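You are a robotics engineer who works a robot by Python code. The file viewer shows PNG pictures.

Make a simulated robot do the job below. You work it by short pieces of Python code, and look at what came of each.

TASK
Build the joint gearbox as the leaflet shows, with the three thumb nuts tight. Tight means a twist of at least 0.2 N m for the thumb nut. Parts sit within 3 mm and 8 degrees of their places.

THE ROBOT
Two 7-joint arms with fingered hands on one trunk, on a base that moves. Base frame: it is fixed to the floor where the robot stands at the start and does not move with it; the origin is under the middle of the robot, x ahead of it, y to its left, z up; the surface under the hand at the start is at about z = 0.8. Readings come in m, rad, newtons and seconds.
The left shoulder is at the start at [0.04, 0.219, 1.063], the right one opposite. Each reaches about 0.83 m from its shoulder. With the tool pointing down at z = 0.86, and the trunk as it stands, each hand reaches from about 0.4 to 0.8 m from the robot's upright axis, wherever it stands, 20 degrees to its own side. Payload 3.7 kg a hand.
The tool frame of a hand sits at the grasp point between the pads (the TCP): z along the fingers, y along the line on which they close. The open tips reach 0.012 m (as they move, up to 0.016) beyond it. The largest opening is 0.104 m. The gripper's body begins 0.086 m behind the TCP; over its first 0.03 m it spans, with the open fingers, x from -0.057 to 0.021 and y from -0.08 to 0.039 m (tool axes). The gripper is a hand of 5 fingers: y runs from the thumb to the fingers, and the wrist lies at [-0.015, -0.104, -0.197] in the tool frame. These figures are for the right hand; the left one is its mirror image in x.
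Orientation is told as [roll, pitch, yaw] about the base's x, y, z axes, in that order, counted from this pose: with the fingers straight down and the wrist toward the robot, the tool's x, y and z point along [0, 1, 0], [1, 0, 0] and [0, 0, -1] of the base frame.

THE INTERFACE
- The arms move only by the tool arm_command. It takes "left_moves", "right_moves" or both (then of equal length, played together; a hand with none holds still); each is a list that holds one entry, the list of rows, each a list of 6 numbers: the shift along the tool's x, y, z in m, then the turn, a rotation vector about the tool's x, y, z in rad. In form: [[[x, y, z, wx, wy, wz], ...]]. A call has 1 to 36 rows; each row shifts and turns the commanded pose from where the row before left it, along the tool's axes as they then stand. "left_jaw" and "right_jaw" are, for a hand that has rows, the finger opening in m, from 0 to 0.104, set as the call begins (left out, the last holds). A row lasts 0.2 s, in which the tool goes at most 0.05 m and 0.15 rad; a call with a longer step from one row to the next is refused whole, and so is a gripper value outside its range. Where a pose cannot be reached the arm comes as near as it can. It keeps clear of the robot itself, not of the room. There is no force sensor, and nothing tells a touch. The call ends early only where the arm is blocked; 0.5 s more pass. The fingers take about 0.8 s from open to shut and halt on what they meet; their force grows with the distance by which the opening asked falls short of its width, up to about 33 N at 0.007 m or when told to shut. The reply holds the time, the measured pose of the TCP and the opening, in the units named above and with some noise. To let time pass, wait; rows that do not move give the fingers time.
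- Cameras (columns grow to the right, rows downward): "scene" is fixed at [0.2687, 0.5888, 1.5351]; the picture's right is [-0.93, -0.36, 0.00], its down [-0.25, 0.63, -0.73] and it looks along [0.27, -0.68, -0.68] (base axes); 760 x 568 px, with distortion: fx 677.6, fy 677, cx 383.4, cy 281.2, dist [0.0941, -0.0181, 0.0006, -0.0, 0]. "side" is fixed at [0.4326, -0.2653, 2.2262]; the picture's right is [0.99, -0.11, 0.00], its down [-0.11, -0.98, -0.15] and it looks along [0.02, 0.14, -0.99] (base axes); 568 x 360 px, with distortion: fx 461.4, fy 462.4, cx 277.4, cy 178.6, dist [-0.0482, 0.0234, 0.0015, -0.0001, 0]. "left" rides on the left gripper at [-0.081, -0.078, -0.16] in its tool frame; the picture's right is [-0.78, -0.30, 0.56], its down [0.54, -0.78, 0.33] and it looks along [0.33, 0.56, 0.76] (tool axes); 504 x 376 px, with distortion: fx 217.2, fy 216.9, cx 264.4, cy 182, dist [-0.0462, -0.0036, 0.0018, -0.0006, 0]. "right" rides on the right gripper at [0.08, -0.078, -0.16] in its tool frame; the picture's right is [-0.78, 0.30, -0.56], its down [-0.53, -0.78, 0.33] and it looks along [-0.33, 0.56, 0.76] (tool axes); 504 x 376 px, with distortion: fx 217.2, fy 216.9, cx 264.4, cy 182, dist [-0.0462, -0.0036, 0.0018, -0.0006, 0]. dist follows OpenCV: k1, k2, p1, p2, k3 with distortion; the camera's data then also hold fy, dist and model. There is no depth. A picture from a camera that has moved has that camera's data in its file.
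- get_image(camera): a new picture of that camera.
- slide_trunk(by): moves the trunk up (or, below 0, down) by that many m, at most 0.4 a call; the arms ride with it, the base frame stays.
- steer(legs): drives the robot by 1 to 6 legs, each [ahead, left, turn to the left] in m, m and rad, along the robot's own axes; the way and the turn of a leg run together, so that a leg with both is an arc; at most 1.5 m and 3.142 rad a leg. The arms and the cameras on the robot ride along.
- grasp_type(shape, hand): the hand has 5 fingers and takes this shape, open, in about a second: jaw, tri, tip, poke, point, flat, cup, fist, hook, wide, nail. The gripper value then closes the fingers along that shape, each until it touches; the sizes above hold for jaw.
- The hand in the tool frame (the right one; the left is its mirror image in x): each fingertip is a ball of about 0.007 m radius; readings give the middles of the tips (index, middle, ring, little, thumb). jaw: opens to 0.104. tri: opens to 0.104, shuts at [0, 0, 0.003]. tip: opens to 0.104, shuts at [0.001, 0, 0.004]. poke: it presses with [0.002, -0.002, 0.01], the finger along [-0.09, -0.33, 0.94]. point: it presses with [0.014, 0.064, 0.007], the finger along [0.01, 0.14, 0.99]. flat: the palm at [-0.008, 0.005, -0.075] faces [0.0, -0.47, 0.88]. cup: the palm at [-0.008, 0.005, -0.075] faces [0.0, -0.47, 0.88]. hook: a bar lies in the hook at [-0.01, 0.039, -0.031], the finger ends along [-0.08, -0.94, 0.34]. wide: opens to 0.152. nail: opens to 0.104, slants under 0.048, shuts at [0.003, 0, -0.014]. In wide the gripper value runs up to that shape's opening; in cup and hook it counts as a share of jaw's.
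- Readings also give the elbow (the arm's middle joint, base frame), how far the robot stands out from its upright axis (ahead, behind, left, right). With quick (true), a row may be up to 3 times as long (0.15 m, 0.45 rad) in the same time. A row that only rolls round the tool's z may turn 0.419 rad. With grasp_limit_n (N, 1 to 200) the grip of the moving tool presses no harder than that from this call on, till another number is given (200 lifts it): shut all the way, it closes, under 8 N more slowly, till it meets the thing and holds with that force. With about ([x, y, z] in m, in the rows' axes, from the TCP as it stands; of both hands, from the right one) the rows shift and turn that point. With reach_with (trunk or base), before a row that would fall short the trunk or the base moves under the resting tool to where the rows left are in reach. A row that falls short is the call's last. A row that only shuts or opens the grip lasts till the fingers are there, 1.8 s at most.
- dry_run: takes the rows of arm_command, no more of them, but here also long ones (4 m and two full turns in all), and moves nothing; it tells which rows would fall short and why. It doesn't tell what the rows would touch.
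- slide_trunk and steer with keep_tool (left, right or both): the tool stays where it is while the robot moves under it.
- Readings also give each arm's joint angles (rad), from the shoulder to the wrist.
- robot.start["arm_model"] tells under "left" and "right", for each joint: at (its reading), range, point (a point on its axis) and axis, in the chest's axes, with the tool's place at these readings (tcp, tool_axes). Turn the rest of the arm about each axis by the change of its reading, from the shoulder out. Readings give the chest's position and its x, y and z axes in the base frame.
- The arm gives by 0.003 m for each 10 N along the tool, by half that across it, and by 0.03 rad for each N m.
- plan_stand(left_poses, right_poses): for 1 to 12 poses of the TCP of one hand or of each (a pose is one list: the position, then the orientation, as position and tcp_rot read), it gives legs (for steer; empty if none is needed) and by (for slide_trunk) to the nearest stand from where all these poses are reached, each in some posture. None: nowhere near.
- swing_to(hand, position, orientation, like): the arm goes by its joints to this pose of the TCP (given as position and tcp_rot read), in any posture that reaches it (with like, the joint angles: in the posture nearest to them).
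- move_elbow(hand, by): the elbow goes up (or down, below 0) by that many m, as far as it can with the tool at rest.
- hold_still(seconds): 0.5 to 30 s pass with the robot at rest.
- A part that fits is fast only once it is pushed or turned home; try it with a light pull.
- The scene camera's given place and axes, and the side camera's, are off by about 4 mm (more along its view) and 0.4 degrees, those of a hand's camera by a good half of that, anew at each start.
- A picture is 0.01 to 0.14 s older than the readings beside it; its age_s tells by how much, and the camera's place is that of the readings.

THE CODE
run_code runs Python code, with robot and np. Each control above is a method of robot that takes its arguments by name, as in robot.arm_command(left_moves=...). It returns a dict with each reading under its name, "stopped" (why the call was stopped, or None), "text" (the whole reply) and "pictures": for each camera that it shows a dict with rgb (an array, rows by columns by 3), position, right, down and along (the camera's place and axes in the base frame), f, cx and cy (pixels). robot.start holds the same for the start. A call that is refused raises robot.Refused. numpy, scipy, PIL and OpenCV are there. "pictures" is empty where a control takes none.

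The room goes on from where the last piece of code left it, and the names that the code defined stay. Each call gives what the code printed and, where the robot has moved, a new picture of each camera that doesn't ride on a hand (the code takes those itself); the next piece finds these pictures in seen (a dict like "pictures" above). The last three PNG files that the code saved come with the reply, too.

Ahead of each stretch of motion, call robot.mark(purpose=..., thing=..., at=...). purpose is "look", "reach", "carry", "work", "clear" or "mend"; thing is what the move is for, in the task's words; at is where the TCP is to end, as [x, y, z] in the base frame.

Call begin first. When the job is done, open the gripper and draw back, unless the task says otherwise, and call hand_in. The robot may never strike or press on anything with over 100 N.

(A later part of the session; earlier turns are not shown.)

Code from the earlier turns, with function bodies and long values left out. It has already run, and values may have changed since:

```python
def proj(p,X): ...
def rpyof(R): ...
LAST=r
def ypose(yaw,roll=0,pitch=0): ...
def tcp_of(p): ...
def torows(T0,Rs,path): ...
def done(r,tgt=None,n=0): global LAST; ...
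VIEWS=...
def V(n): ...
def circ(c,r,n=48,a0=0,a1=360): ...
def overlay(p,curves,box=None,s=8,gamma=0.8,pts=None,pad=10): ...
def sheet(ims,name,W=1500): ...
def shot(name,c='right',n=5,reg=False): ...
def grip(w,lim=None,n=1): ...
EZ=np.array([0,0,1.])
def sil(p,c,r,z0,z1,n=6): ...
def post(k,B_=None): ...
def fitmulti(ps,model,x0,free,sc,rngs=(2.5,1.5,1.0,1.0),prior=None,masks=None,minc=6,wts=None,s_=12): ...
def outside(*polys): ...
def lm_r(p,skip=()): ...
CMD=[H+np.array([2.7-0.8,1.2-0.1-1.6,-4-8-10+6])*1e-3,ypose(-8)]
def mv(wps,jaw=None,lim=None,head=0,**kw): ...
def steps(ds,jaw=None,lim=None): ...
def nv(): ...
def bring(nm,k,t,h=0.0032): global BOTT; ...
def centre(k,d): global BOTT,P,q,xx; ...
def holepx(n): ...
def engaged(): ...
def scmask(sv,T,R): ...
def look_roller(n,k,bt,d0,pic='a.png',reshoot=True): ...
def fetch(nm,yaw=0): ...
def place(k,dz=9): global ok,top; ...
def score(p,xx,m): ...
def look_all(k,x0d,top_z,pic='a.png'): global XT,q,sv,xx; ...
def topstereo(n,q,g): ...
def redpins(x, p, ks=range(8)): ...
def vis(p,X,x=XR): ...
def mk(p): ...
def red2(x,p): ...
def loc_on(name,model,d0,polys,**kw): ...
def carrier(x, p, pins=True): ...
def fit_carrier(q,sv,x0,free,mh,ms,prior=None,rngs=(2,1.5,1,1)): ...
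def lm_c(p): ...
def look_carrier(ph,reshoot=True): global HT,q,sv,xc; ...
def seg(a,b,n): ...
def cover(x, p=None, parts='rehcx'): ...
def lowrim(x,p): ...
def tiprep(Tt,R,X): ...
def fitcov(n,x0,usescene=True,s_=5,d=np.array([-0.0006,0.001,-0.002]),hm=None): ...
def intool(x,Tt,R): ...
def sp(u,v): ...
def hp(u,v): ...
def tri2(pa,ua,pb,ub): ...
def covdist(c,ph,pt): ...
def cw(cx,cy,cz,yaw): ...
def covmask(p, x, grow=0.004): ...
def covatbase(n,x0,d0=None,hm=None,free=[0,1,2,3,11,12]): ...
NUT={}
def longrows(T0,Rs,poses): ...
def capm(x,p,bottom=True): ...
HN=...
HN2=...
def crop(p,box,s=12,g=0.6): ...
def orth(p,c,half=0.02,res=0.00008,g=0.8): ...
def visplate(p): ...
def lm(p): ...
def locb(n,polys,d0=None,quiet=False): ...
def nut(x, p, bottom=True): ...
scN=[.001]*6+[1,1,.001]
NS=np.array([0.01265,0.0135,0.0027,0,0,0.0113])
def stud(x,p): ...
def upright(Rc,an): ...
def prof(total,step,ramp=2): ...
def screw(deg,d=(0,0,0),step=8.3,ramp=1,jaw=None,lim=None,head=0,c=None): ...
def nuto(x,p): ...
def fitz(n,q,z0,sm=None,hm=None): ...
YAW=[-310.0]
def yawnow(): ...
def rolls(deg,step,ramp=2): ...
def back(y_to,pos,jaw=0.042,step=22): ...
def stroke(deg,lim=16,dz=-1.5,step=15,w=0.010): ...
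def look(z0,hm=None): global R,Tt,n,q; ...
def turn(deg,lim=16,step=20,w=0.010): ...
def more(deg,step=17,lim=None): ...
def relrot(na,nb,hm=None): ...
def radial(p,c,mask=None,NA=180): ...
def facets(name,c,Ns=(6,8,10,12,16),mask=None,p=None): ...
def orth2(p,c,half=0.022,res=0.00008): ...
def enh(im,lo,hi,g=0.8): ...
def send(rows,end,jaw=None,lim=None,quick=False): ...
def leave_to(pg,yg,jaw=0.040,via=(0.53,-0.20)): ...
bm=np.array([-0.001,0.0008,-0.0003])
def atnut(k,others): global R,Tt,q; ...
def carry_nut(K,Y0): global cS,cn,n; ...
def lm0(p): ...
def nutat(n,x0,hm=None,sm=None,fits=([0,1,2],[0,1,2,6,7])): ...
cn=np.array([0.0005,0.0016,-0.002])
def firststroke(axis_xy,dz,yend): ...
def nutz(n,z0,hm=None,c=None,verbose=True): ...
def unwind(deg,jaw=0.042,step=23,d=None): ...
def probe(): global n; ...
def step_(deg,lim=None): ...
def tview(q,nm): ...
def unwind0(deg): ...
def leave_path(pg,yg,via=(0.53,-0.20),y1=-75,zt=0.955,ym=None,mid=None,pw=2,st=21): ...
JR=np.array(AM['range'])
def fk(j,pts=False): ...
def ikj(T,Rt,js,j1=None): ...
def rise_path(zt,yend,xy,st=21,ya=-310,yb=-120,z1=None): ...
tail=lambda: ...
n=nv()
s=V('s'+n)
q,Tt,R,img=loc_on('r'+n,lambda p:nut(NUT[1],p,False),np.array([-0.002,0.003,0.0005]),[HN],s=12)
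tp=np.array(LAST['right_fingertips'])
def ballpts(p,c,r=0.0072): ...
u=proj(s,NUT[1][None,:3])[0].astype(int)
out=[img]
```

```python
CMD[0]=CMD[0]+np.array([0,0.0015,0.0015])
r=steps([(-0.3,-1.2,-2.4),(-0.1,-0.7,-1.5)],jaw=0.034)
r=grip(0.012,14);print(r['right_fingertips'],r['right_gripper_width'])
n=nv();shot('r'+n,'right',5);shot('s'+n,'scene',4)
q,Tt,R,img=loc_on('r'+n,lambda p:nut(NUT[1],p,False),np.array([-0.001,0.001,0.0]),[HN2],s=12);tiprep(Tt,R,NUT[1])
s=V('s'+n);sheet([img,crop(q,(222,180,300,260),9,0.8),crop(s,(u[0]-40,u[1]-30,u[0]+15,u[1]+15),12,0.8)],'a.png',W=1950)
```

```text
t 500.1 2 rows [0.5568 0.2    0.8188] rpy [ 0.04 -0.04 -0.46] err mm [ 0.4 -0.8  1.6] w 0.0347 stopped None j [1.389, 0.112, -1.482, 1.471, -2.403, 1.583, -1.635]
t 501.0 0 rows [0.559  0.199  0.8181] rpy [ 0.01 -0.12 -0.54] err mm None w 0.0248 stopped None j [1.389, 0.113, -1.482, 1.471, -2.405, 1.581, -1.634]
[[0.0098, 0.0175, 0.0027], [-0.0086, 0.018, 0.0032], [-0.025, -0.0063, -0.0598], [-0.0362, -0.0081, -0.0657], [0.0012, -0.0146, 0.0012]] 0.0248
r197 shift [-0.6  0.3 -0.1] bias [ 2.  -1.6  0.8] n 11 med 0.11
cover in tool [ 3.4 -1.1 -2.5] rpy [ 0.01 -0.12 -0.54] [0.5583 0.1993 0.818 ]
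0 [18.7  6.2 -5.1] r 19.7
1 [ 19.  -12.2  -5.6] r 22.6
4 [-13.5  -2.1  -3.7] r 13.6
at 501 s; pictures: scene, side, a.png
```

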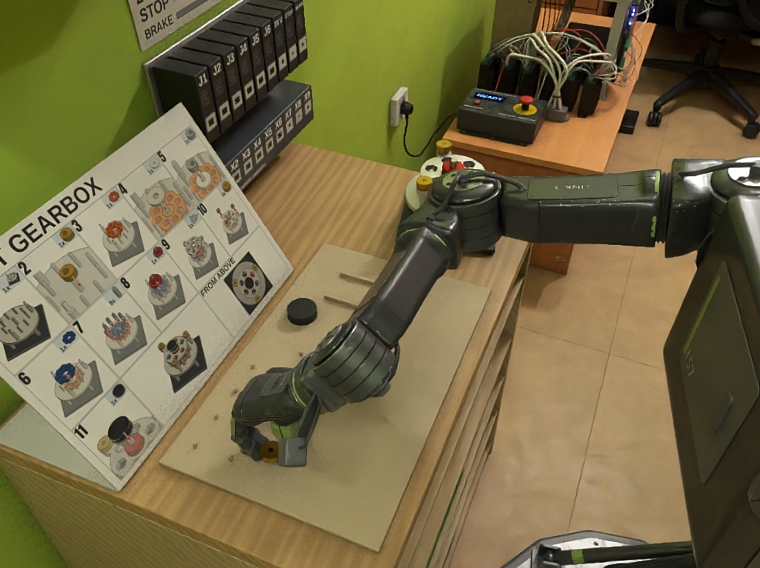

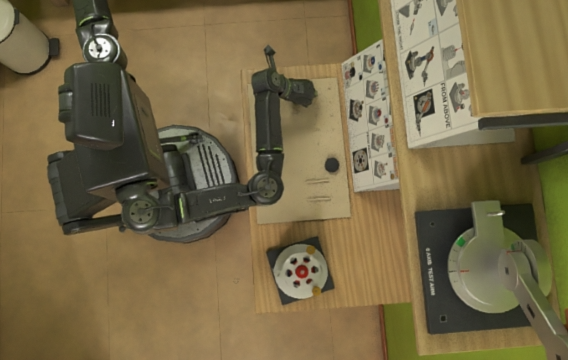

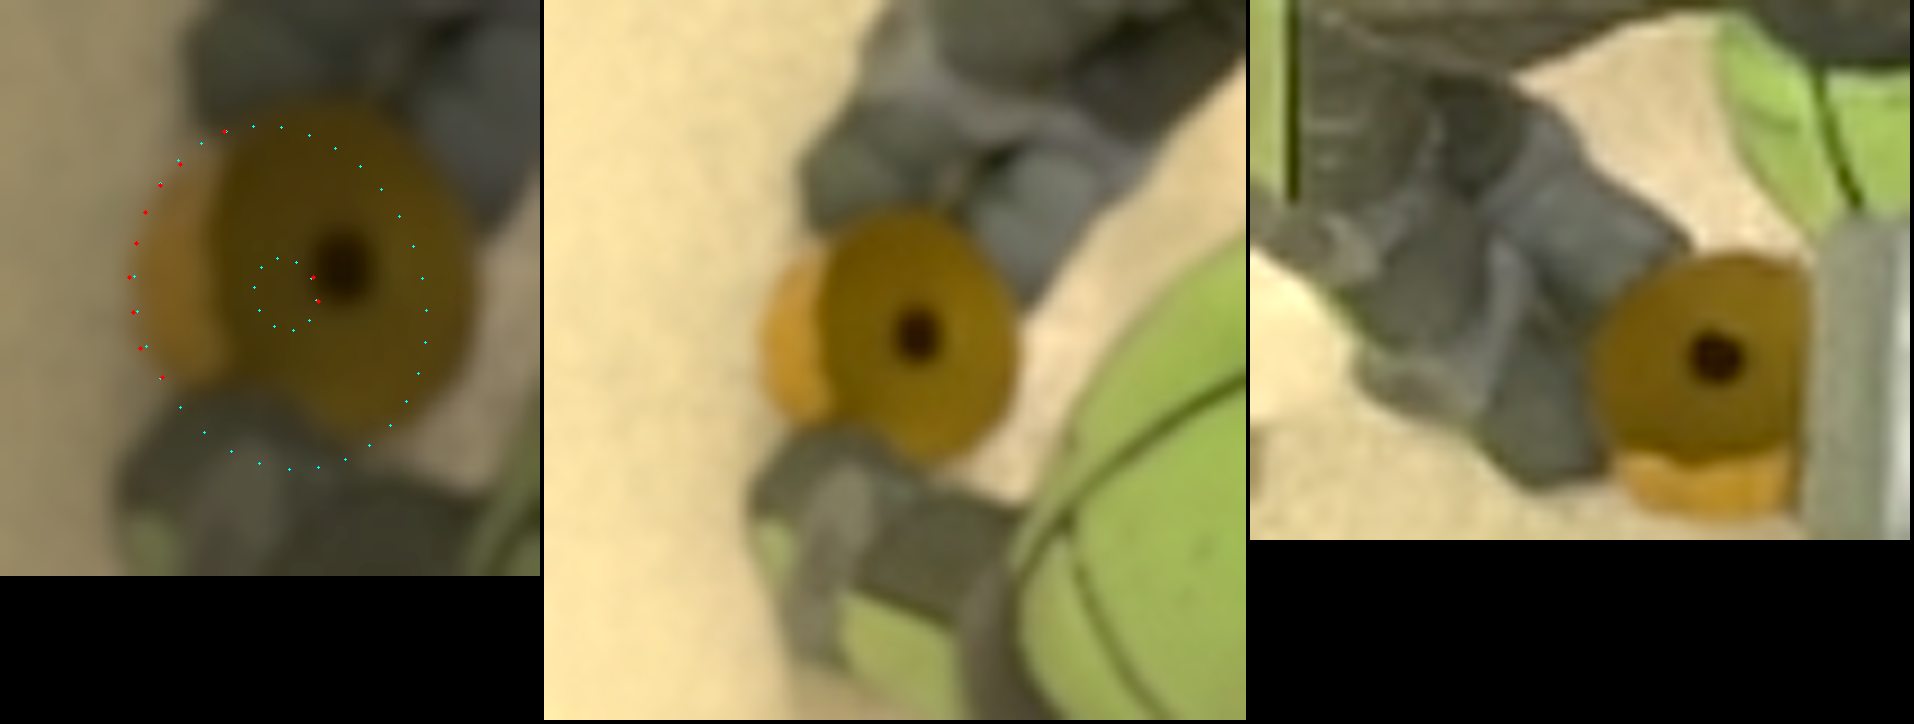

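```python
p=V('r'+n);T,R=tcp_of(VIEWS['r'+n][0]);x0=np.r_[T+R@cn,NS];x0[4]=0.0115
x,med,im=fitmulti([p],nut,x0,[0,1],scN,s_=12,masks=[outside(HN2)],minc=3,rngs=(2,1.5,1,1));cin=R.T@(x[:3]-T);print(np.round(cin*1e3,1),med)
assert np.linalg.norm(cin-cn)<0.003
cS=post(2);cn=np.array([0.001,0.002,-0.0018]);Y0=5;RS=ypose(Y0)
ph=cS+EZ*0.0735-RS@cn-np.array([-0.0015,0.0005,0.0])
robot.mark(purpose='carry',thing='thumb nut',at=[float(v) for v in ph-EZ*0.014])
P0=CMD[0].copy();zt=0.957
r=mv([(P0+EZ*0.05,CMD[1]),(np.r_[0.5*P0[0]+0.5*ph[0]+0.01,-0.08,zt-0.004],RS),(np.r_[ph[:2],zt-0.002],RS),(ph,RS)],acc=0.014,vend=0.004,rnd=0.04)
YAW[0]=Y0;print(r['right_fingertips'],r['right_gripper_width'],r["right joints allow a turn about the tool's z of"])
n=nv();shot('r'+n,'right',5);shot('s'+n,'scene',8)
x,q,Tt,R,ims=nutat(n,None);sheet(ims,'a.png',W=1950)
```

```text
[-0.7  3.5 -2. ] 0.2112701292888829
t 505.7 18 rows [ 0.4295 -0.3421  0.9291] rpy [-0.12 -0.14  4.42] err mm [-1.1 -1.5  0.3] w 0.023 stopped None j [1.442, 1.986, -1.243, 2.192, -1.621, 1.098, -2.784]
[[0.0098, 0.0175, 0.0027], [-0.0092, 0.018, 0.0031], [-0.0257, -0.0042, -0.0644], [-0.0373, -0.006, -0.0704], [-0.0001, -0.0156, 0.0019]] 0.023 [1.222, 0.0]
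shifts [-1.7  1.2  0.1] 0.19 [-1.7  1.3 -0.1] 0.23
bias [-2.7 -0.2  0.2]
rel stud [ 0.1 -3.  74.1] tool [-1.3  3.2 -2.2] H 11.5 [0. 0.] 0.23
rel stud [ 0.2 -2.9 74.1] tool [-1.3  3.2 -2.2] H 11.5 [ 0.9 -0.7] 0.22
at 506 s; pictures: scene, side, a.png
```

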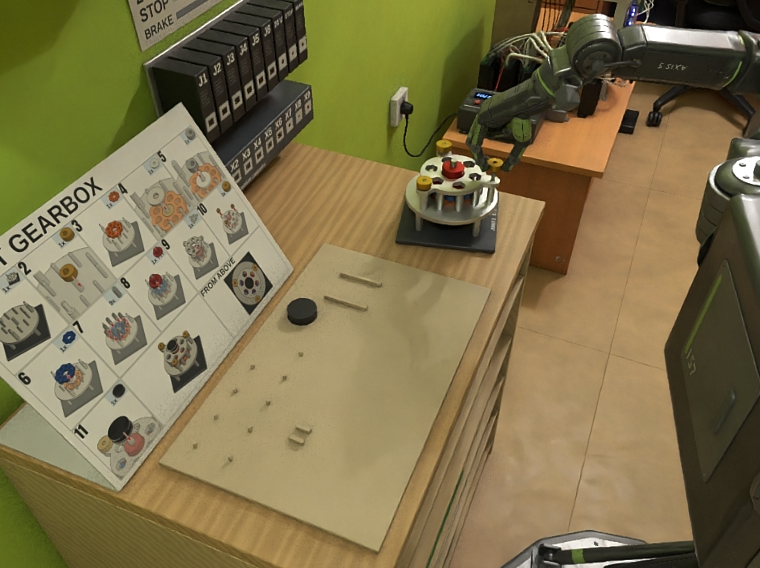

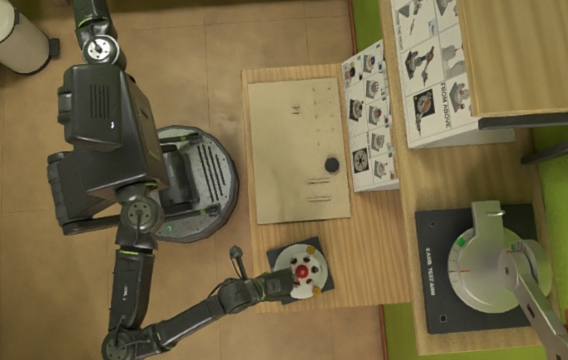

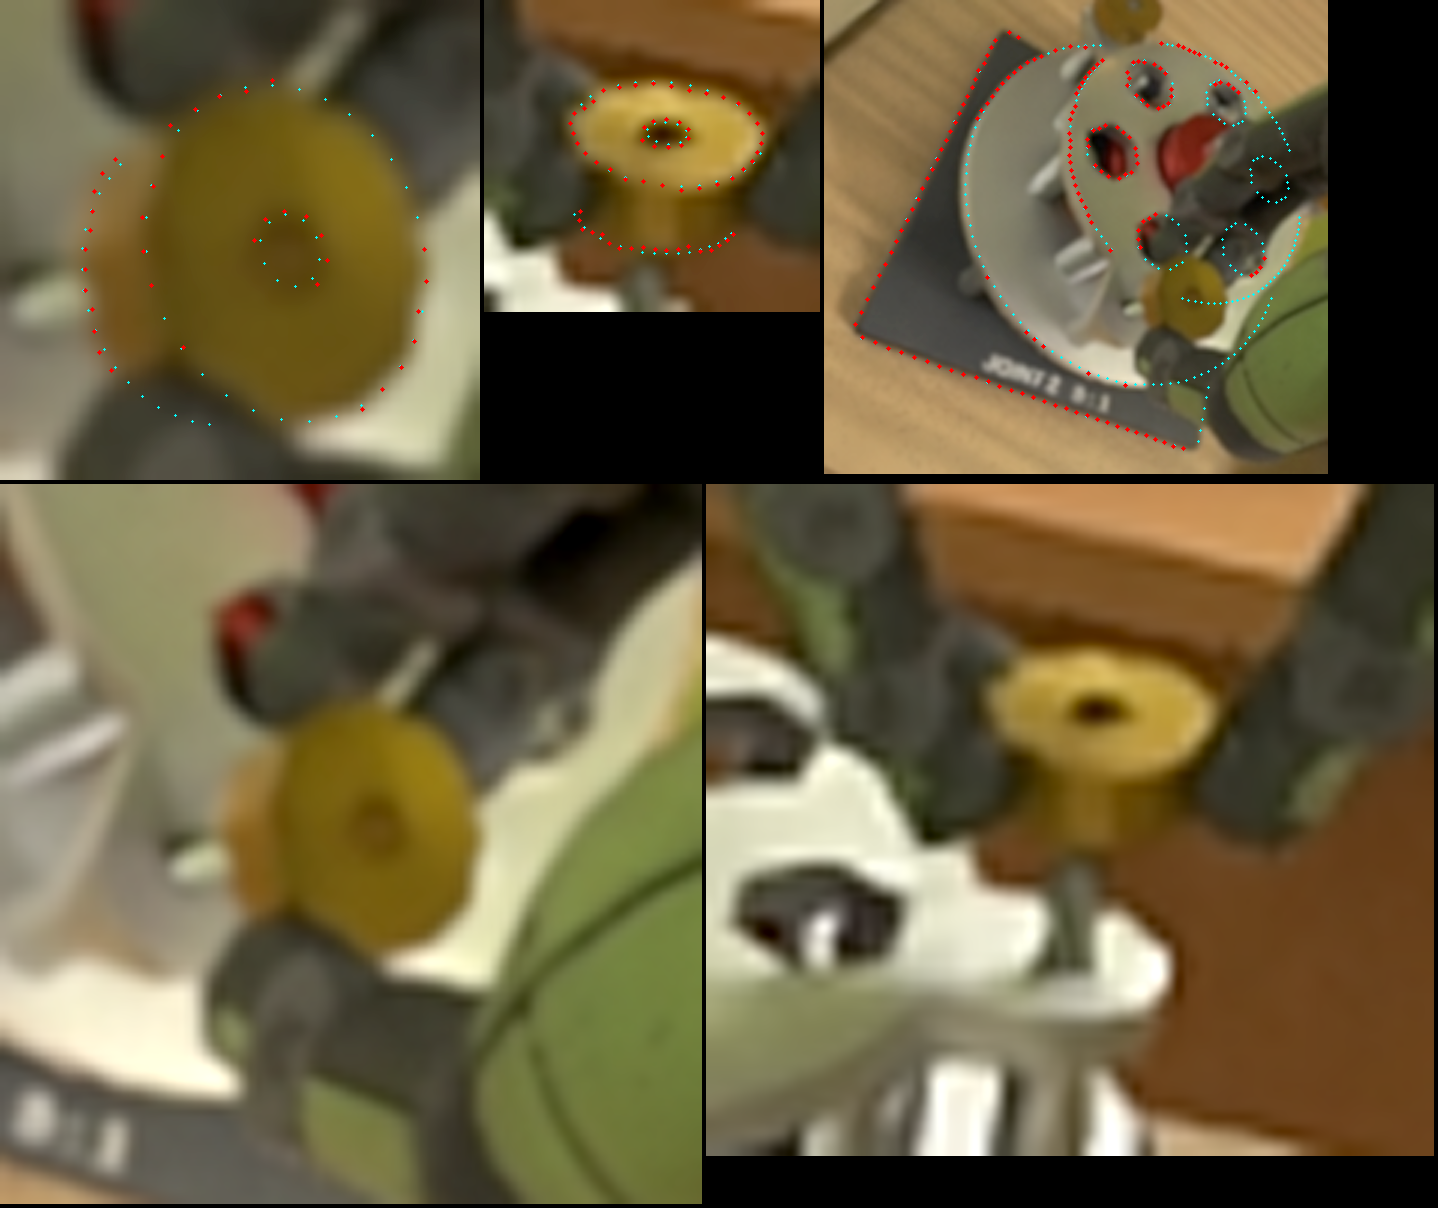

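```python
AXt=np.r_[cS[:2]-(Tt-CMD[0])[:2],CMD[0][2]-0.015]
for deg in (200,280,325):
    rows=torows(CMD[0],CMD[1],[(AXt,CMD[1])])+rolls(deg,20,1)
    print(deg,len(rows),robot.dry_run(right_moves=[rows])['text'][:330].replace('\n',' '))
js=np.array(LAST['right_joint angles'])
for y in range(5,-340,-25):
    o=[]
    for j1 in (0.6,1.0,1.4,1.8,2.2,2.6):
        best=None
        for j2 in (2.0,1.2):
            s0=js.copy();s0[0]=j1;s0[1]=j2;s0[2]=0.2-j1;s0[6]=np.clip(-2.78+np.radians(5-y)*0.95,-2.9,2.9);s0[5]=1.6;s0[3]=1.8
            a,e=ikj(cS+EZ*0.057,ypose(y),s0,j1)
            if best is None or e<best[1]: best=(a,e)
        o.append('%4.1f/%4.2f'%(min(best[1],99),best[0][5]))
    print(y,o)
```

```text
200 12 every row is in reach right fingertips at the last pose, as now bent (base frame): [[0.414, -0.342, 0.912], [0.417, -0.324, 0.912], [0.443, -0.314, 0.98], [0.448, -0.303, 0.985], [0.448, -0.342, 0.913]]
280 16 every row is in reach right fingertips at the last pose, as now bent (base frame): [[0.425, -0.32, 0.912], [0.443, -0.32, 0.912], [0.457, -0.344, 0.98], [0.469, -0.347, 0.985], [0.431, -0.353, 0.913]]
325 19 every row is in reach right fingertips at the last pose, as now bent (base frame): [[0.44, -0.32, 0.912], [0.452, -0.333, 0.912], [0.445, -0.359, 0.98], [0.451, -0.37, 0.985], [0.42, -0.348, 0.913]]
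5 [' 0.0/0.55', ' 0.0/0.83', ' 0.0/1.03', ' 0.0/1.20', ' 0.0/1.36', ' 0.0/1.55']
-20 [' 0.0/0.85', ' 0.0/1.11', ' 0.0/1.27', ' 0.0/1.40', ' 0.0/1.53', ' 0.0/1.68']
-45 [' 0.0/1.39', ' 0.0/1.56', ' 0.0/1.65', ' 0.0/1.71', ' 0.0/1.78', ' 0.0/1.86']
-70 [' 0.0/2.00', ' 0.0/2.00', ' 0.0/2.00', ' 0.0/1.99', ' 0.0/1.99', ' 0.0/1.99']
-95 ['21.0/2.01', '22.3/2.01', '24.7/2.01', '28.1/2.01', '13.6/2.01', ' 0.4/2.01']
-120 ['38.0/2.01', '46.2/2.01', '53.1/2.01', '29.1/2.01', '11.3/2.01', ' 1.6/2.01']
-145 ['53.2/2.01', '63.4/2.01', '48.9/2.01', '26.1/2.01', ' 9.3/2.01', ' 4.4/2.01']
-170 ['58.0/2.01', '61.9/2.01', '50.0/2.01', '25.7/2.01', ' 8.0/2.01', ' 5.4/2.01']
-195 ['47.0/2.01', '42.9/2.01', '37.7/2.01', '23.6/2.01', ' 5.9/2.01', ' 4.8/1.98']
-220 ['23.3/2.01', '18.1/2.01', '12.3/2.01', ' 5.3/2.01', ' 0.0/1.97', ' 3.8/1.90']
-245 [' 0.3/2.01', ' 0.0/1.91', ' 0.0/1.88', ' 0.0/1.86', ' 0.0/1.83', ' 0.0/1.79']
-270 [' 0.0/1.52', ' 0.0/1.58', ' 0.0/1.61', ' 0.0/1.63', ' 0.0/1.66', ' 0.0/1.70']
-295 [' 0.0/1.11', ' 0.0/1.24', ' 0.0/1.33', ' 0.0/1.41', ' 0.0/1.49', ' 0.0/1.60']
-320 [' 0.0/0.76', ' 0.0/0.94', ' 0.0/1.09', ' 0.0/1.23', ' 0.0/1.36', ' 0.0/1.53']
at 506 s; pictures: scene, side
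```

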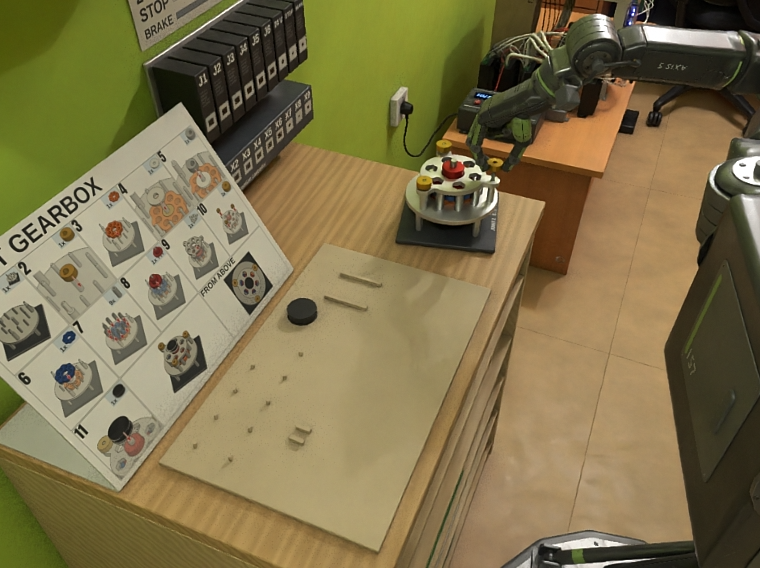

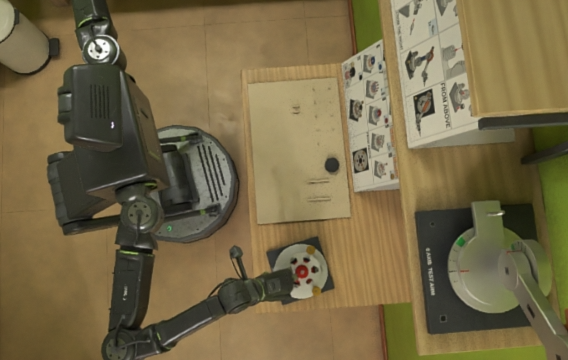

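```python
def swivel_scan(T,y):
    """feasible elbow heights and the least j6, over the elbow's circle"""
    res=[];JRs=JR.copy();JR[5]=[-2.6,2.6]
    for j1 in (-0.9,-0.5,0.2,0.8,1.4,1.8,2.1,2.4,2.7,2.9):
        best=None
        for j2 in (2.2,1.0):
            s0=js.copy();s0[0]=j1;s0[1]=j2;s0[2]=0.2-j1;s0[6]=np.clip(-2.78+np.radians(5-y)*0.95,-2.9,2.9);s0[5]=1.6;s0[3]=1.8
            a,e=ikj(T,ypose(y),s0,j1)
            if best is None or e<best[1]: best=(a,e)
        res.append('%4.2f'%best[0][5] if best[1]<0.5 else '  - ')
    JR[:]=JRs;return res
CH0=np.array(LAST['chest position']);print(CH0)
for dz in (0,0.06,0.12):
    CH=CH0+EZ*dz;print('trunk',dz)
    for y in (-100,-150,-200): print('  ',y,swivel_scan(cS+EZ*0.057,y))
CH=CH0
print('post0');
for y in (-100,-150,-200): print('  ',y,swivel_scan(post(0)+EZ*0.057,y))
print('post1');
for y in (-100,-150,-200): print('  ',y,swivel_scan(post(1)+EZ*0.057,y))
```

```text
[0.0296 0.0652 1.0622]
trunk 0
   -100 ['2.13', '1.98', '  - ', '2.45', '2.27', '2.21', '2.16', '2.08', '  - ', '  - ']
   -150 ['2.14', '1.70', '  - ', '  - ', '2.42', '2.30', '2.20', '2.05', '  - ', '  - ']
   -200 ['2.04', '  - ', '  - ', '  - ', '2.26', '2.16', '2.09', '1.97', '  - ', '  - ']
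trunk 0.06
   -100 ['1.95', '1.67', '  - ', '2.21', '2.10', '2.04', '1.98', '1.89', '  - ', '  - ']
   -150 ['1.92', '  - ', '  - ', '2.48', '2.23', '2.11', '2.00', '  - ', '  - ', '  - ']
   -200 ['1.84', '  - ', '  - ', '2.29', '2.08', '1.98', '1.90', '  - ', '  - ', '  - ']
trunk 0.12
   -100 ['1.71', '  - ', '2.42', '2.04', '1.93', '1.86', '1.77', '  - ', '  - ', '  - ']
   -150 ['1.59', '  - ', '  - ', '2.26', '2.04', '1.90', '1.74', '  - ', '  - ', '  - ']
   -200 ['1.55', '  - ', '  - ', '2.09', '1.90', '1.79', '1.67', '  - ', '  - ', '  - ']
post0
   -100 ['1.85', '  - ', '  - ', '  - ', '2.15', '2.03', '1.92', '1.75', '  - ', '  - ']
   -150 ['1.81', '  - ', '  - ', '  - ', '2.43', '2.21', '2.00', '  - ', '  - ', '  - ']
   -200 ['  - ', '  - ', '  - ', '  - ', '2.50', '2.21', '  - ', '  - ', '  - ', '  - ']
post1
   -100 ['1.84', '  - ', '  - ', '  - ', '2.33', '2.13', '1.95', '  - ', '  - ', '  - ']
   -150 ['1.82', '  - ', '  - ', '  - ', '2.49', '2.22', '1.99', '  - ', '  - ', '  - ']
   -200 ['  - ', '  - ', '  - ', '  - ', '2.35', '2.11', '1.92', '  - ', '  - ', '  - ']
at 506 s; pictures: none, as the robot has not moved
```

```python
robot.mark(purpose='carry',thing='thumb nut',at=[float(v) for v in cS+EZ*0.058])
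r=done(robot.slide_trunk(by=0.12,keep_tool='right'),CMD[0]);print(r['chest position'],r["right joints allow a turn about the tool's z of"],r['right_fingertips'],r['right_elbow'])
print(robot.dry_run(right_moves=[[[0.]*6]])['text'])
n=nv();shot('r'+n,'right',5);shot('s'+n,'scene',8)
cn=np.array([-0.0013,0.0032,-0.0022])
x,q,Tt,R,ims=nutat(n,None);sheet(ims,'a.png',W=1950);print(np.degrees(q['d'][3:]),np.degrees(rpyof(R)))
```

```text
t 508.1 0 rows [ 0.4305 -0.3403  0.9272] rpy [ 0.08 -0.1   4.37] err mm [-0.1  0.3 -1.6] w 0.023 stopped None j [1.37, 1.965, -1.644, 2.197, -1.97, 0.721, -2.634]
Traceback (most recent call last):
  File "code263", line 2, in <module>
    r=done(robot.slide_trunk(by=0.12,keep_tool='right'),CMD[0]);print(r['chest position'],r["right joints allow a turn about the tool's z of"],r['right_fingertips'],r['right_elbow'])
                                                                                          ~^^^^^^^^^^^^^^^^^^^^^^^^^^^^^^^^^^^^^^^^^^^^^^^^^^^
KeyError: "right joints allow a turn about the tool's z of"
at 508 s; pictures: scene, side
```

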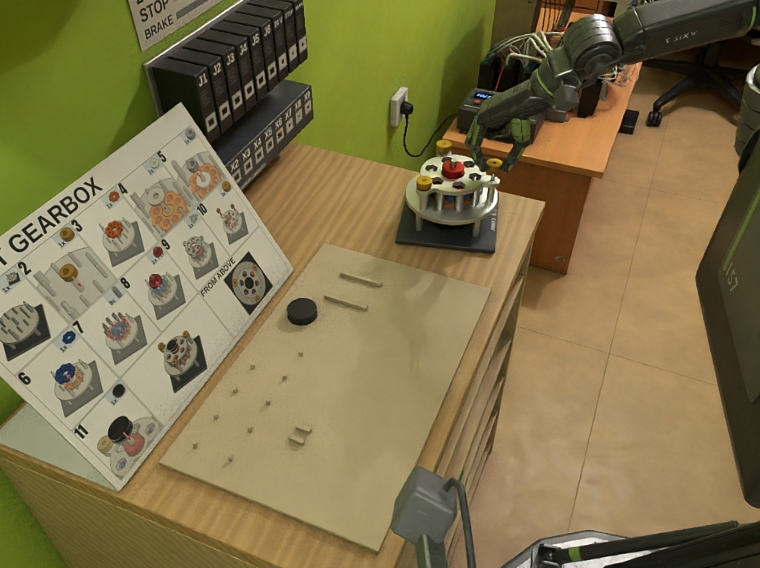

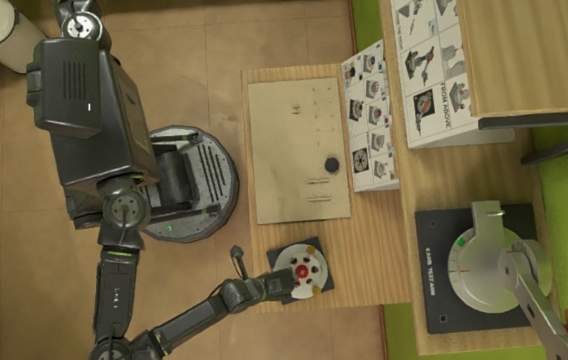

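```python
r=LAST;print(r['chest position'],r['right_fingertips'],r['right_elbow'])
print(robot.dry_run(right_moves=[[[0.]*6]])['text'])
n=nv();shot('r'+n,'right',5);shot('s'+n,'scene',8)
cn=np.array([-0.0013,0.0032,-0.0022])
x,q,Tt,R,ims=nutat(n,None);sheet(ims,'a.png',W=1950);print(np.degrees(q['d'][3:]),np.degrees(rpyof(R)))
AXt=np.r_[cS[:2]-(Tt-CMD[0])[:2],CMD[0][2]-0.015]
for deg in (325,335,345):
    rows=torows(CMD[0],CMD[1],[(AXt,CMD[1])])+rolls(deg,20,1)
    print(deg,len(rows),robot.dry_run(right_moves=[rows])['text'][:150].replace('\n',' '))
for deg in (10,20,30):
    rows=torows(CMD[0],CMD[1],[(AXt,CMD[1])])+[[0,0,0,0,0,-k[5]] for k in rolls(deg,10,1)]
    print(-deg,len(rows),robot.dry_run(right_moves=[rows])['text'][:150].replace('\n',' '))
```

```text
[0.0302, 0.0637, 1.1829] [[0.0098, 0.0175, 0.0027], [-0.0092, 0.018, 0.0031], [-0.0257, -0.0042, -0.0644], [-0.0373, -0.006, -0.0704], [-0.0001, -0.0156, 0.0019]] [0.061, -0.4554, 1.2014]
every row is in reach
right fingertips at the last pose, as now bent (base frame): [[0.444, -0.329, 0.926], [0.447, -0.347, 0.926], [0.426, -0.365, 0.994], [0.425, -0.377, 0.999], [0.412, -0.341, 0.927]]
shifts [-1.4 -0.4  0.8] 0.2 [-1.4 -0.3  0.8] 0.28
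bias [-1.5 -0.1 -0.8]
rel stud [ 1.3 -2.9 73.1] tool [-1.4  3.2 -2.1] H 11.5 [0. 0.] 0.21
rel stud [ 1.3 -2.9 73.2] tool [-1.3  3.2 -2.3] H 11.5 [1.2 0.3] 0.22
[-0.0127  0.0311  0.0196] [ 0.0786 -0.1037  4.3671]
325 19 every row is in reach right fingertips at the last pose, as now bent (base frame): [[0.437, -0.32, 0.911], [0.45, -0.333, 0.911], [0.443, -0.36, 0.979
335 19 every row is in reach right fingertips at the last pose, as now bent (base frame): [[0.44, -0.322, 0.911], [0.45, -0.337, 0.911], [0.439, -0.362, 0.97
345 20 every row is in reach right fingertips at the last pose, as now bent (base frame): [[0.443, -0.324, 0.911], [0.45, -0.34, 0.911], [0.435, -0.363, 0.97
-10 3 every row is in reach right fingertips at the last pose, as now bent (base frame): [[0.444, -0.325, 0.911], [0.45, -0.342, 0.911], [0.433, -0.363, 0.9
-20 4 every row is in reach right fingertips at the last pose, as now bent (base frame): [[0.442, -0.323, 0.911], [0.45, -0.339, 0.911], [0.437, -0.362, 0.9
-30 5 every row is in reach right fingertips at the last pose, as now bent (base frame): [[0.439, -0.321, 0.911], [0.45, -0.335, 0.911], [0.441, -0.361, 0.9
at 508 s; pictures: scene, side, a.png
```

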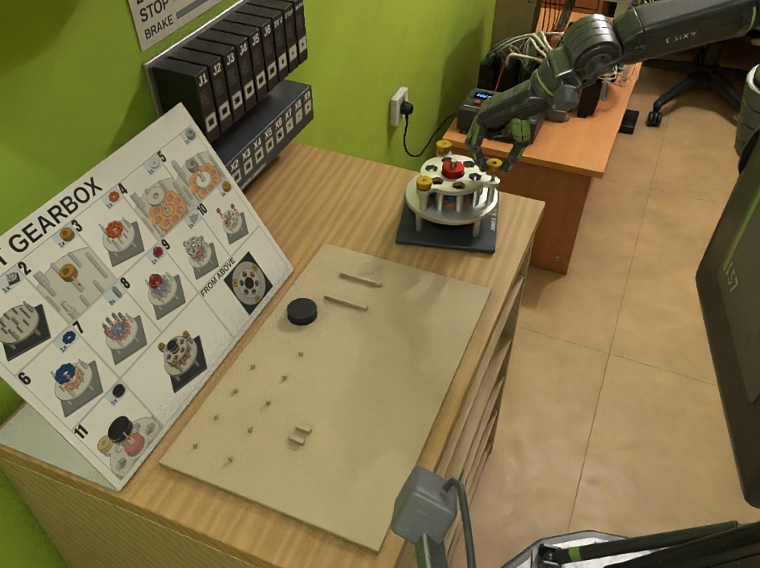

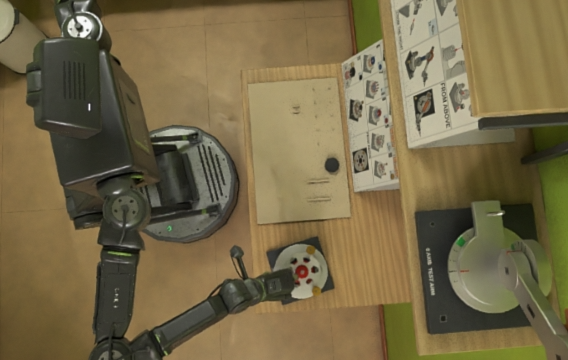

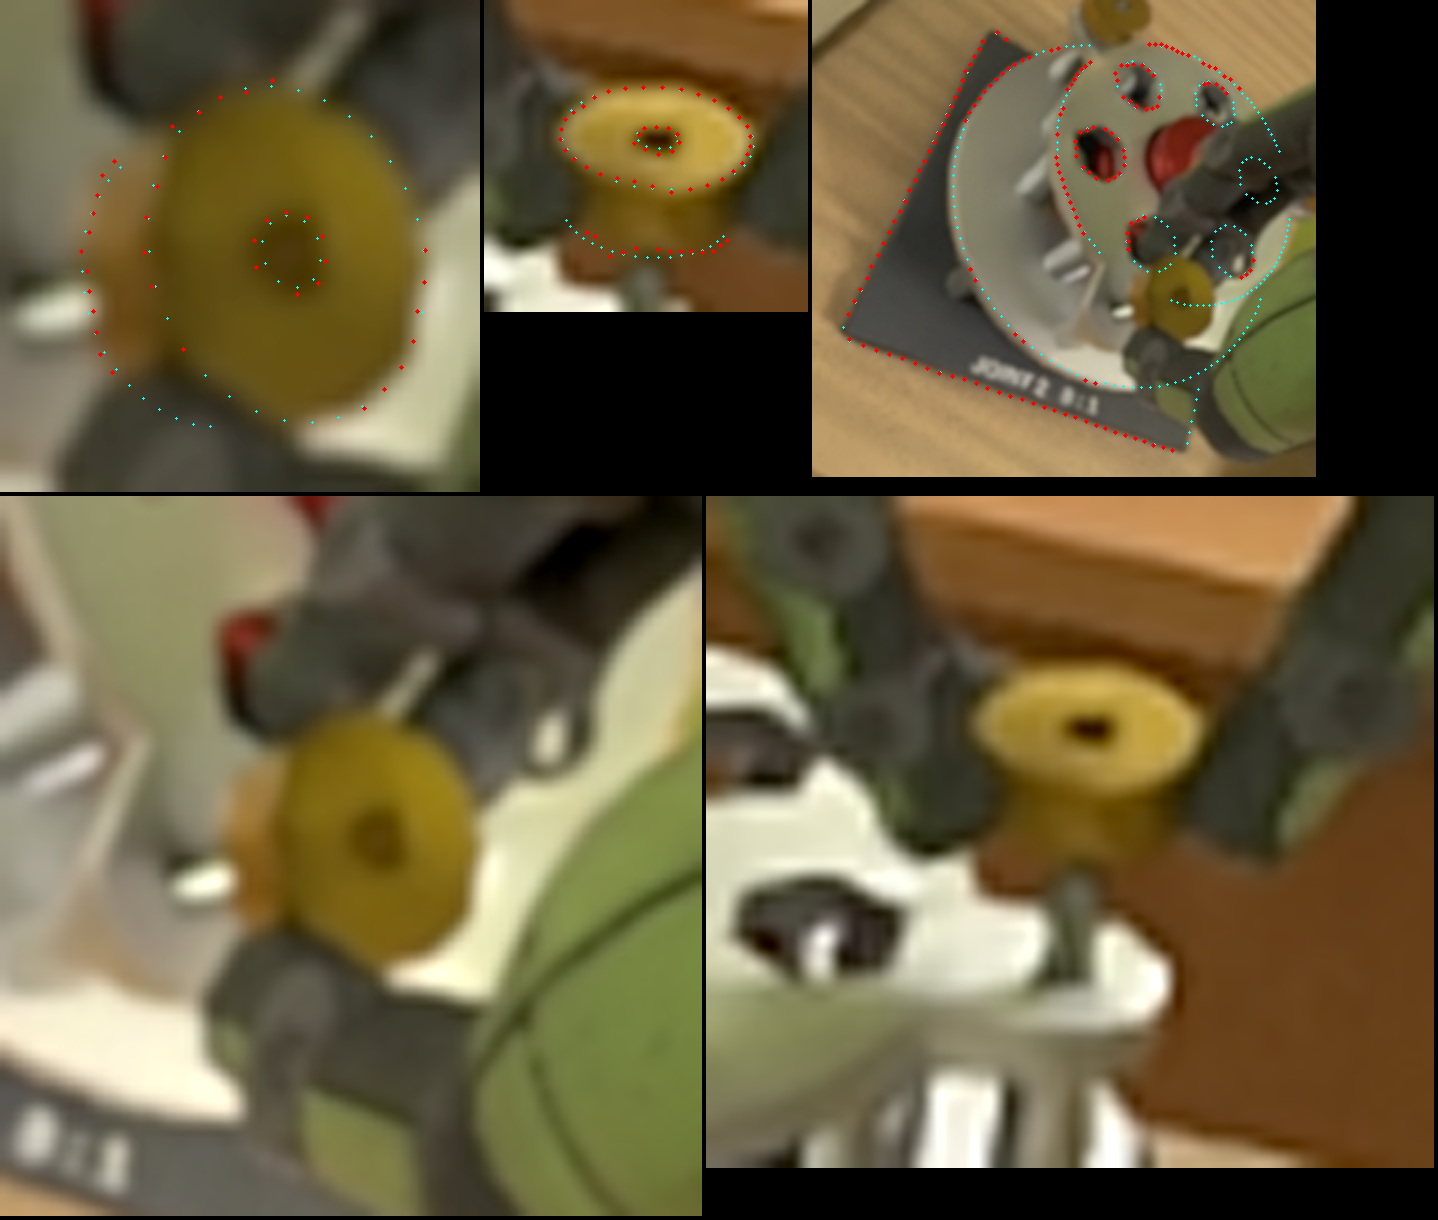

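```python
s=V('s'+n)
def stud(x,p):
    c=np.array(x[:3]);return sil(p,c,x[3],c[2]-0.012,c[2]-0.003,5)
out=[]
for p in (q,s):
    u=proj(p,(cS+EZ*0.05)[None])[0].astype(int)
    out.append(overlay(p,[stud(np.r_[cS+EZ*0.0563,0.003],p)[0],circ(cS+EZ*0.0563,0.003,12)[0],circ(cS+EZ*0.042,0.003,12)[0]],box=(u[0]-16,u[1]-16,u[0]+16,u[1]+16),s=24))
sheet(out,'a.png',W=1900)
```

```text
at 508 s; pictures: a.png
```

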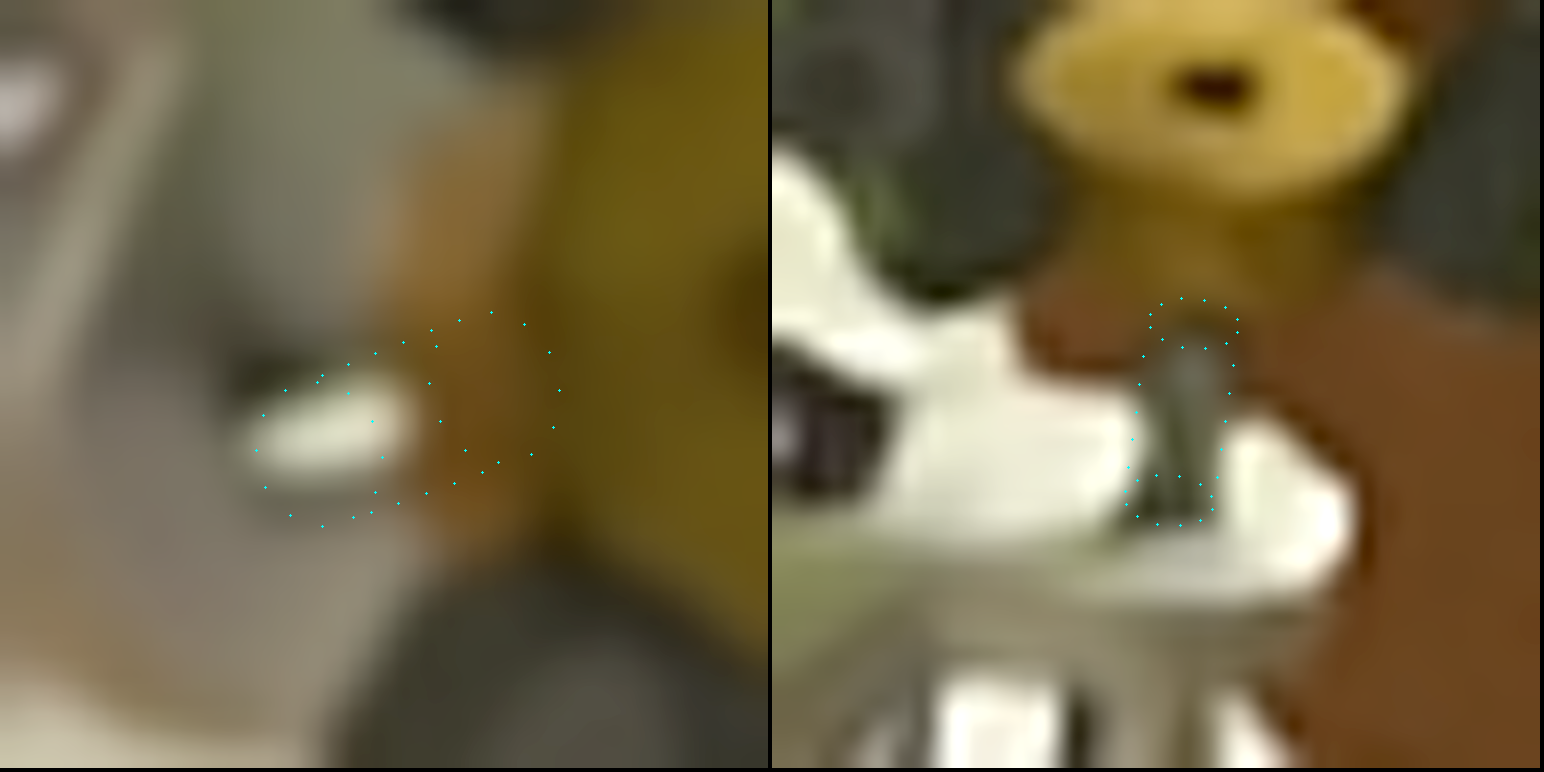

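```python
r=steps([(-1.1,2.6,-1.3),(0,0,-2.2),(0,0,-1.8),(0,0,-1.8),(0,0,-1.6)]);print(r['right_fingertips'],r['right_gripper_width'])
n=nv();shot('r'+n,'right',5);shot('s'+n,'scene',8)
x,q,Tt,R,ims=nutat(n,None);sheet(ims,'a.png',W=1950)
```

```text
t 509.3 5 rows [ 0.4282 -0.3382  0.9203] rpy [ 0.09 -0.09  4.35] err mm [-1.3 -0.2  0.2] w 0.0214 stopped None j [1.363, 1.957, -1.669, 2.201, -2.012, 0.7, -2.601]
[[0.0087, 0.017, 0.0042], [-0.0083, 0.0177, 0.0034], [-0.0257, -0.0042, -0.0644], [-0.0373, -0.006, -0.0704], [0.0017, -0.0164, 0.0019]] 0.0214
shifts [-0.1  0.   0.3] 0.21 [-0.2  0.  -0.6] 0.25
bias [-1.4 -0.2 -0.4]
rel stud [ 0.1  0.5 65.6] tool [-0.4  3.  -3. ] H 11.5 [0. 0.] 0.22
rel stud [ 0.1  0.5 65.7] tool [-0.5  3.  -3. ] H 11.5 [1.4 1.3] 0.21
at 509 s; pictures: scene, side, a.png
```

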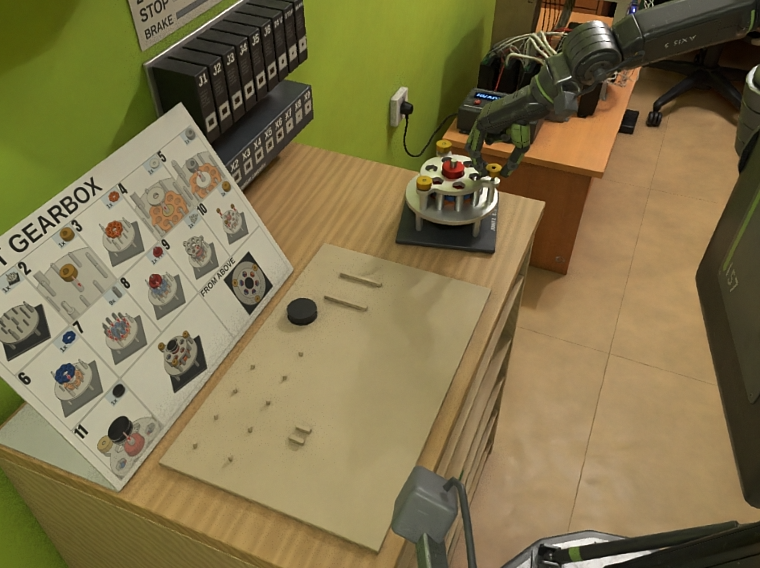

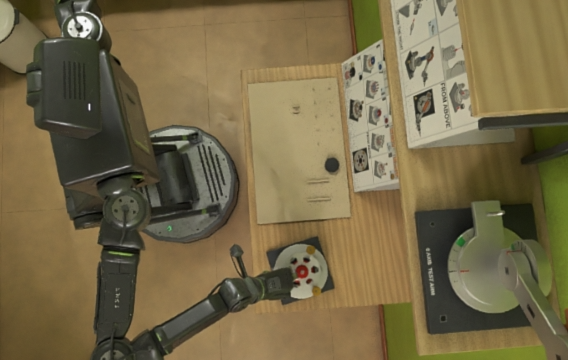

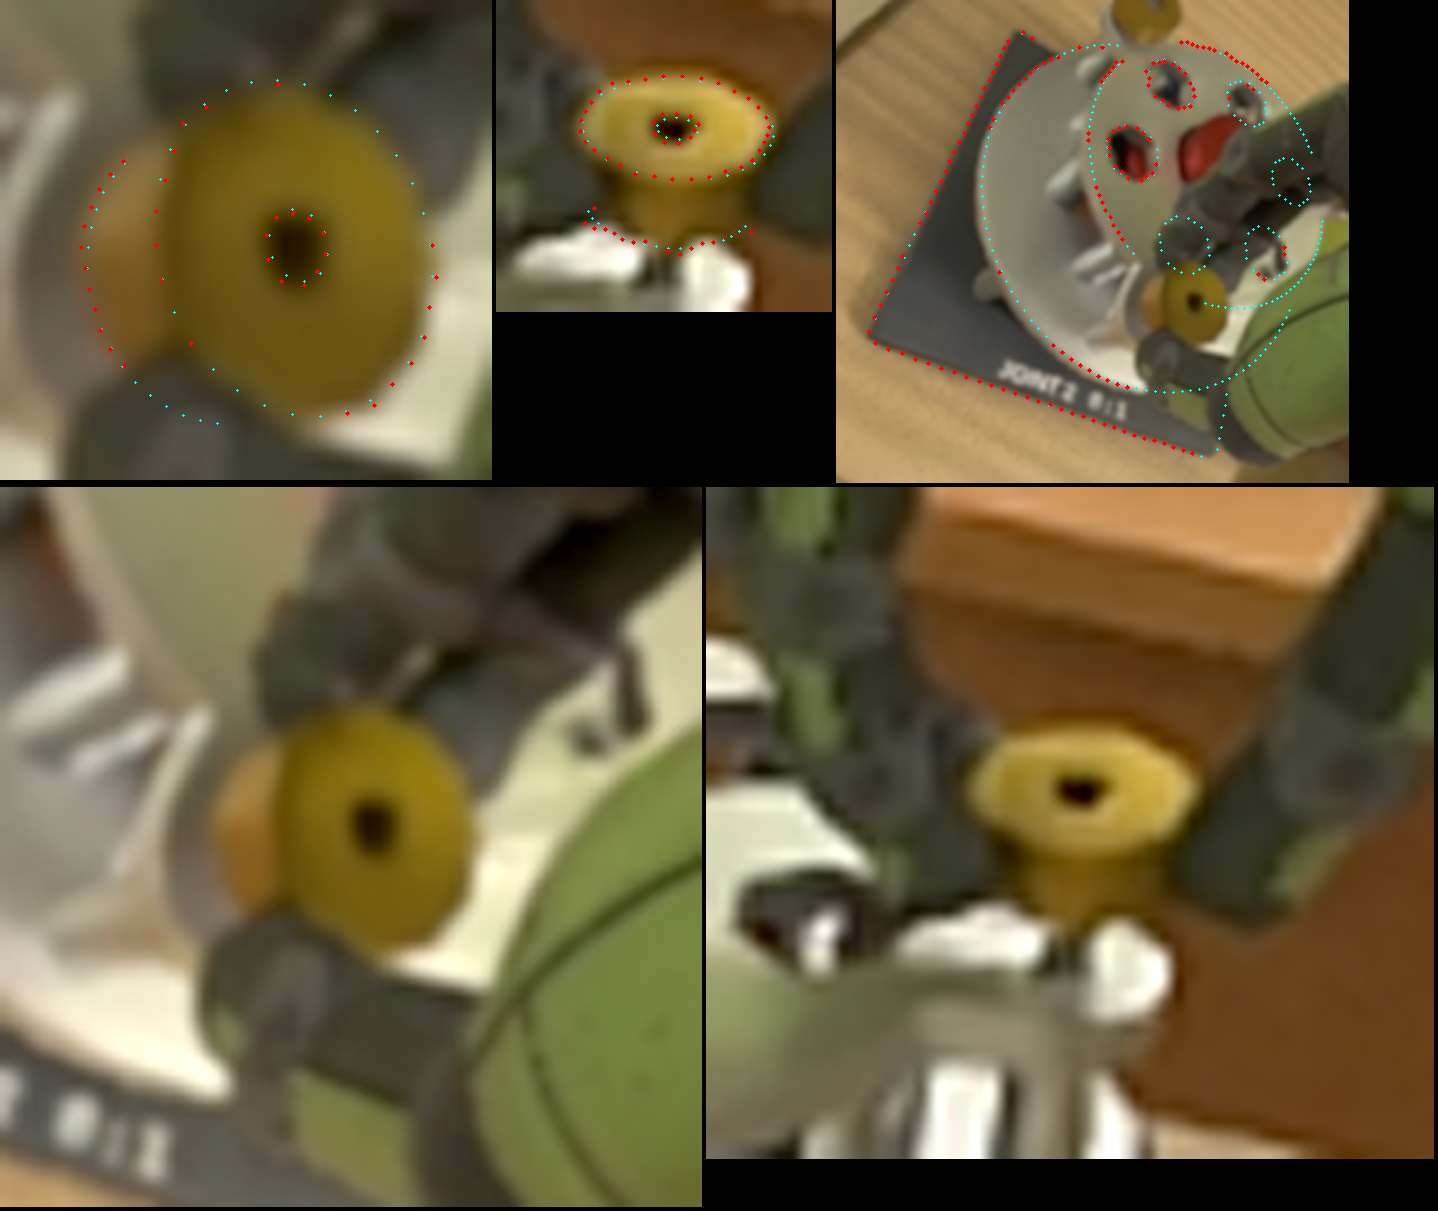

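```python
robot.mark(purpose='work',thing='thumb nut',at=[float(v) for v in cS+EZ*0.056])
c=np.array([-0.0005,0.0024,0]);A0=CMD[0]+CMD[1]@c;dA=np.array([0,-0.0002,-0.0073]);y0=YAW[0];yend=-335
seq=[(0.22,1),(0.5,5),(0.78,12),(1,22)];rest=(y0-22)-yend;f=np.diff(np.r_[0,prof(rest+10,18,1)])*(rest+10);f=f[1:];f=f*rest/f.sum()
seq+=[(1,22+a) for a in np.cumsum(f)]
path=[(A0+dA*k-ypose(y0-a)@c,ypose(y0-a)) for k,a in seq]
r=send(torows(CMD[0],CMD[1],path),path[-1],quick=True);YAW[0]=yend;print(r['right_fingertips'],r['right_gripper_width'],r['right_elbow'])
look(0.0592)
```

```text
t 514.3 23 rows [ 0.428  -0.3381  0.9127] rpy [ 0.25 -0.22 24.84] err mm [-1.5  0.9 -0.1] w 0.0207 stopped None j [1.175, 1.936, -1.552, 2.058, -1.461, 0.557, 2.913]
[[0.0084, 0.0159, 0.0035], [-0.009, 0.0178, 0.0035], [-0.0257, -0.0042, -0.0644], [-0.0373, -0.006, -0.0704], [0.0011, -0.014, 0.0027]] 0.0207 [0.0737, -0.4596, 1.2193]
201 TCP rel [-3.7  0.9 57. ] med 0.2
bias [-2.3  1.   1.3] yaw lag deg -0.15 [[0.0084, 0.0159, 0.0035], [-0.009, 0.0178, 0.0035], [0.0011, -0.014, 0.0027]]
201 z hand 58.3 0.18 z scene 59.4 0.1
at 514 s; pictures: scene, side, a.png
```

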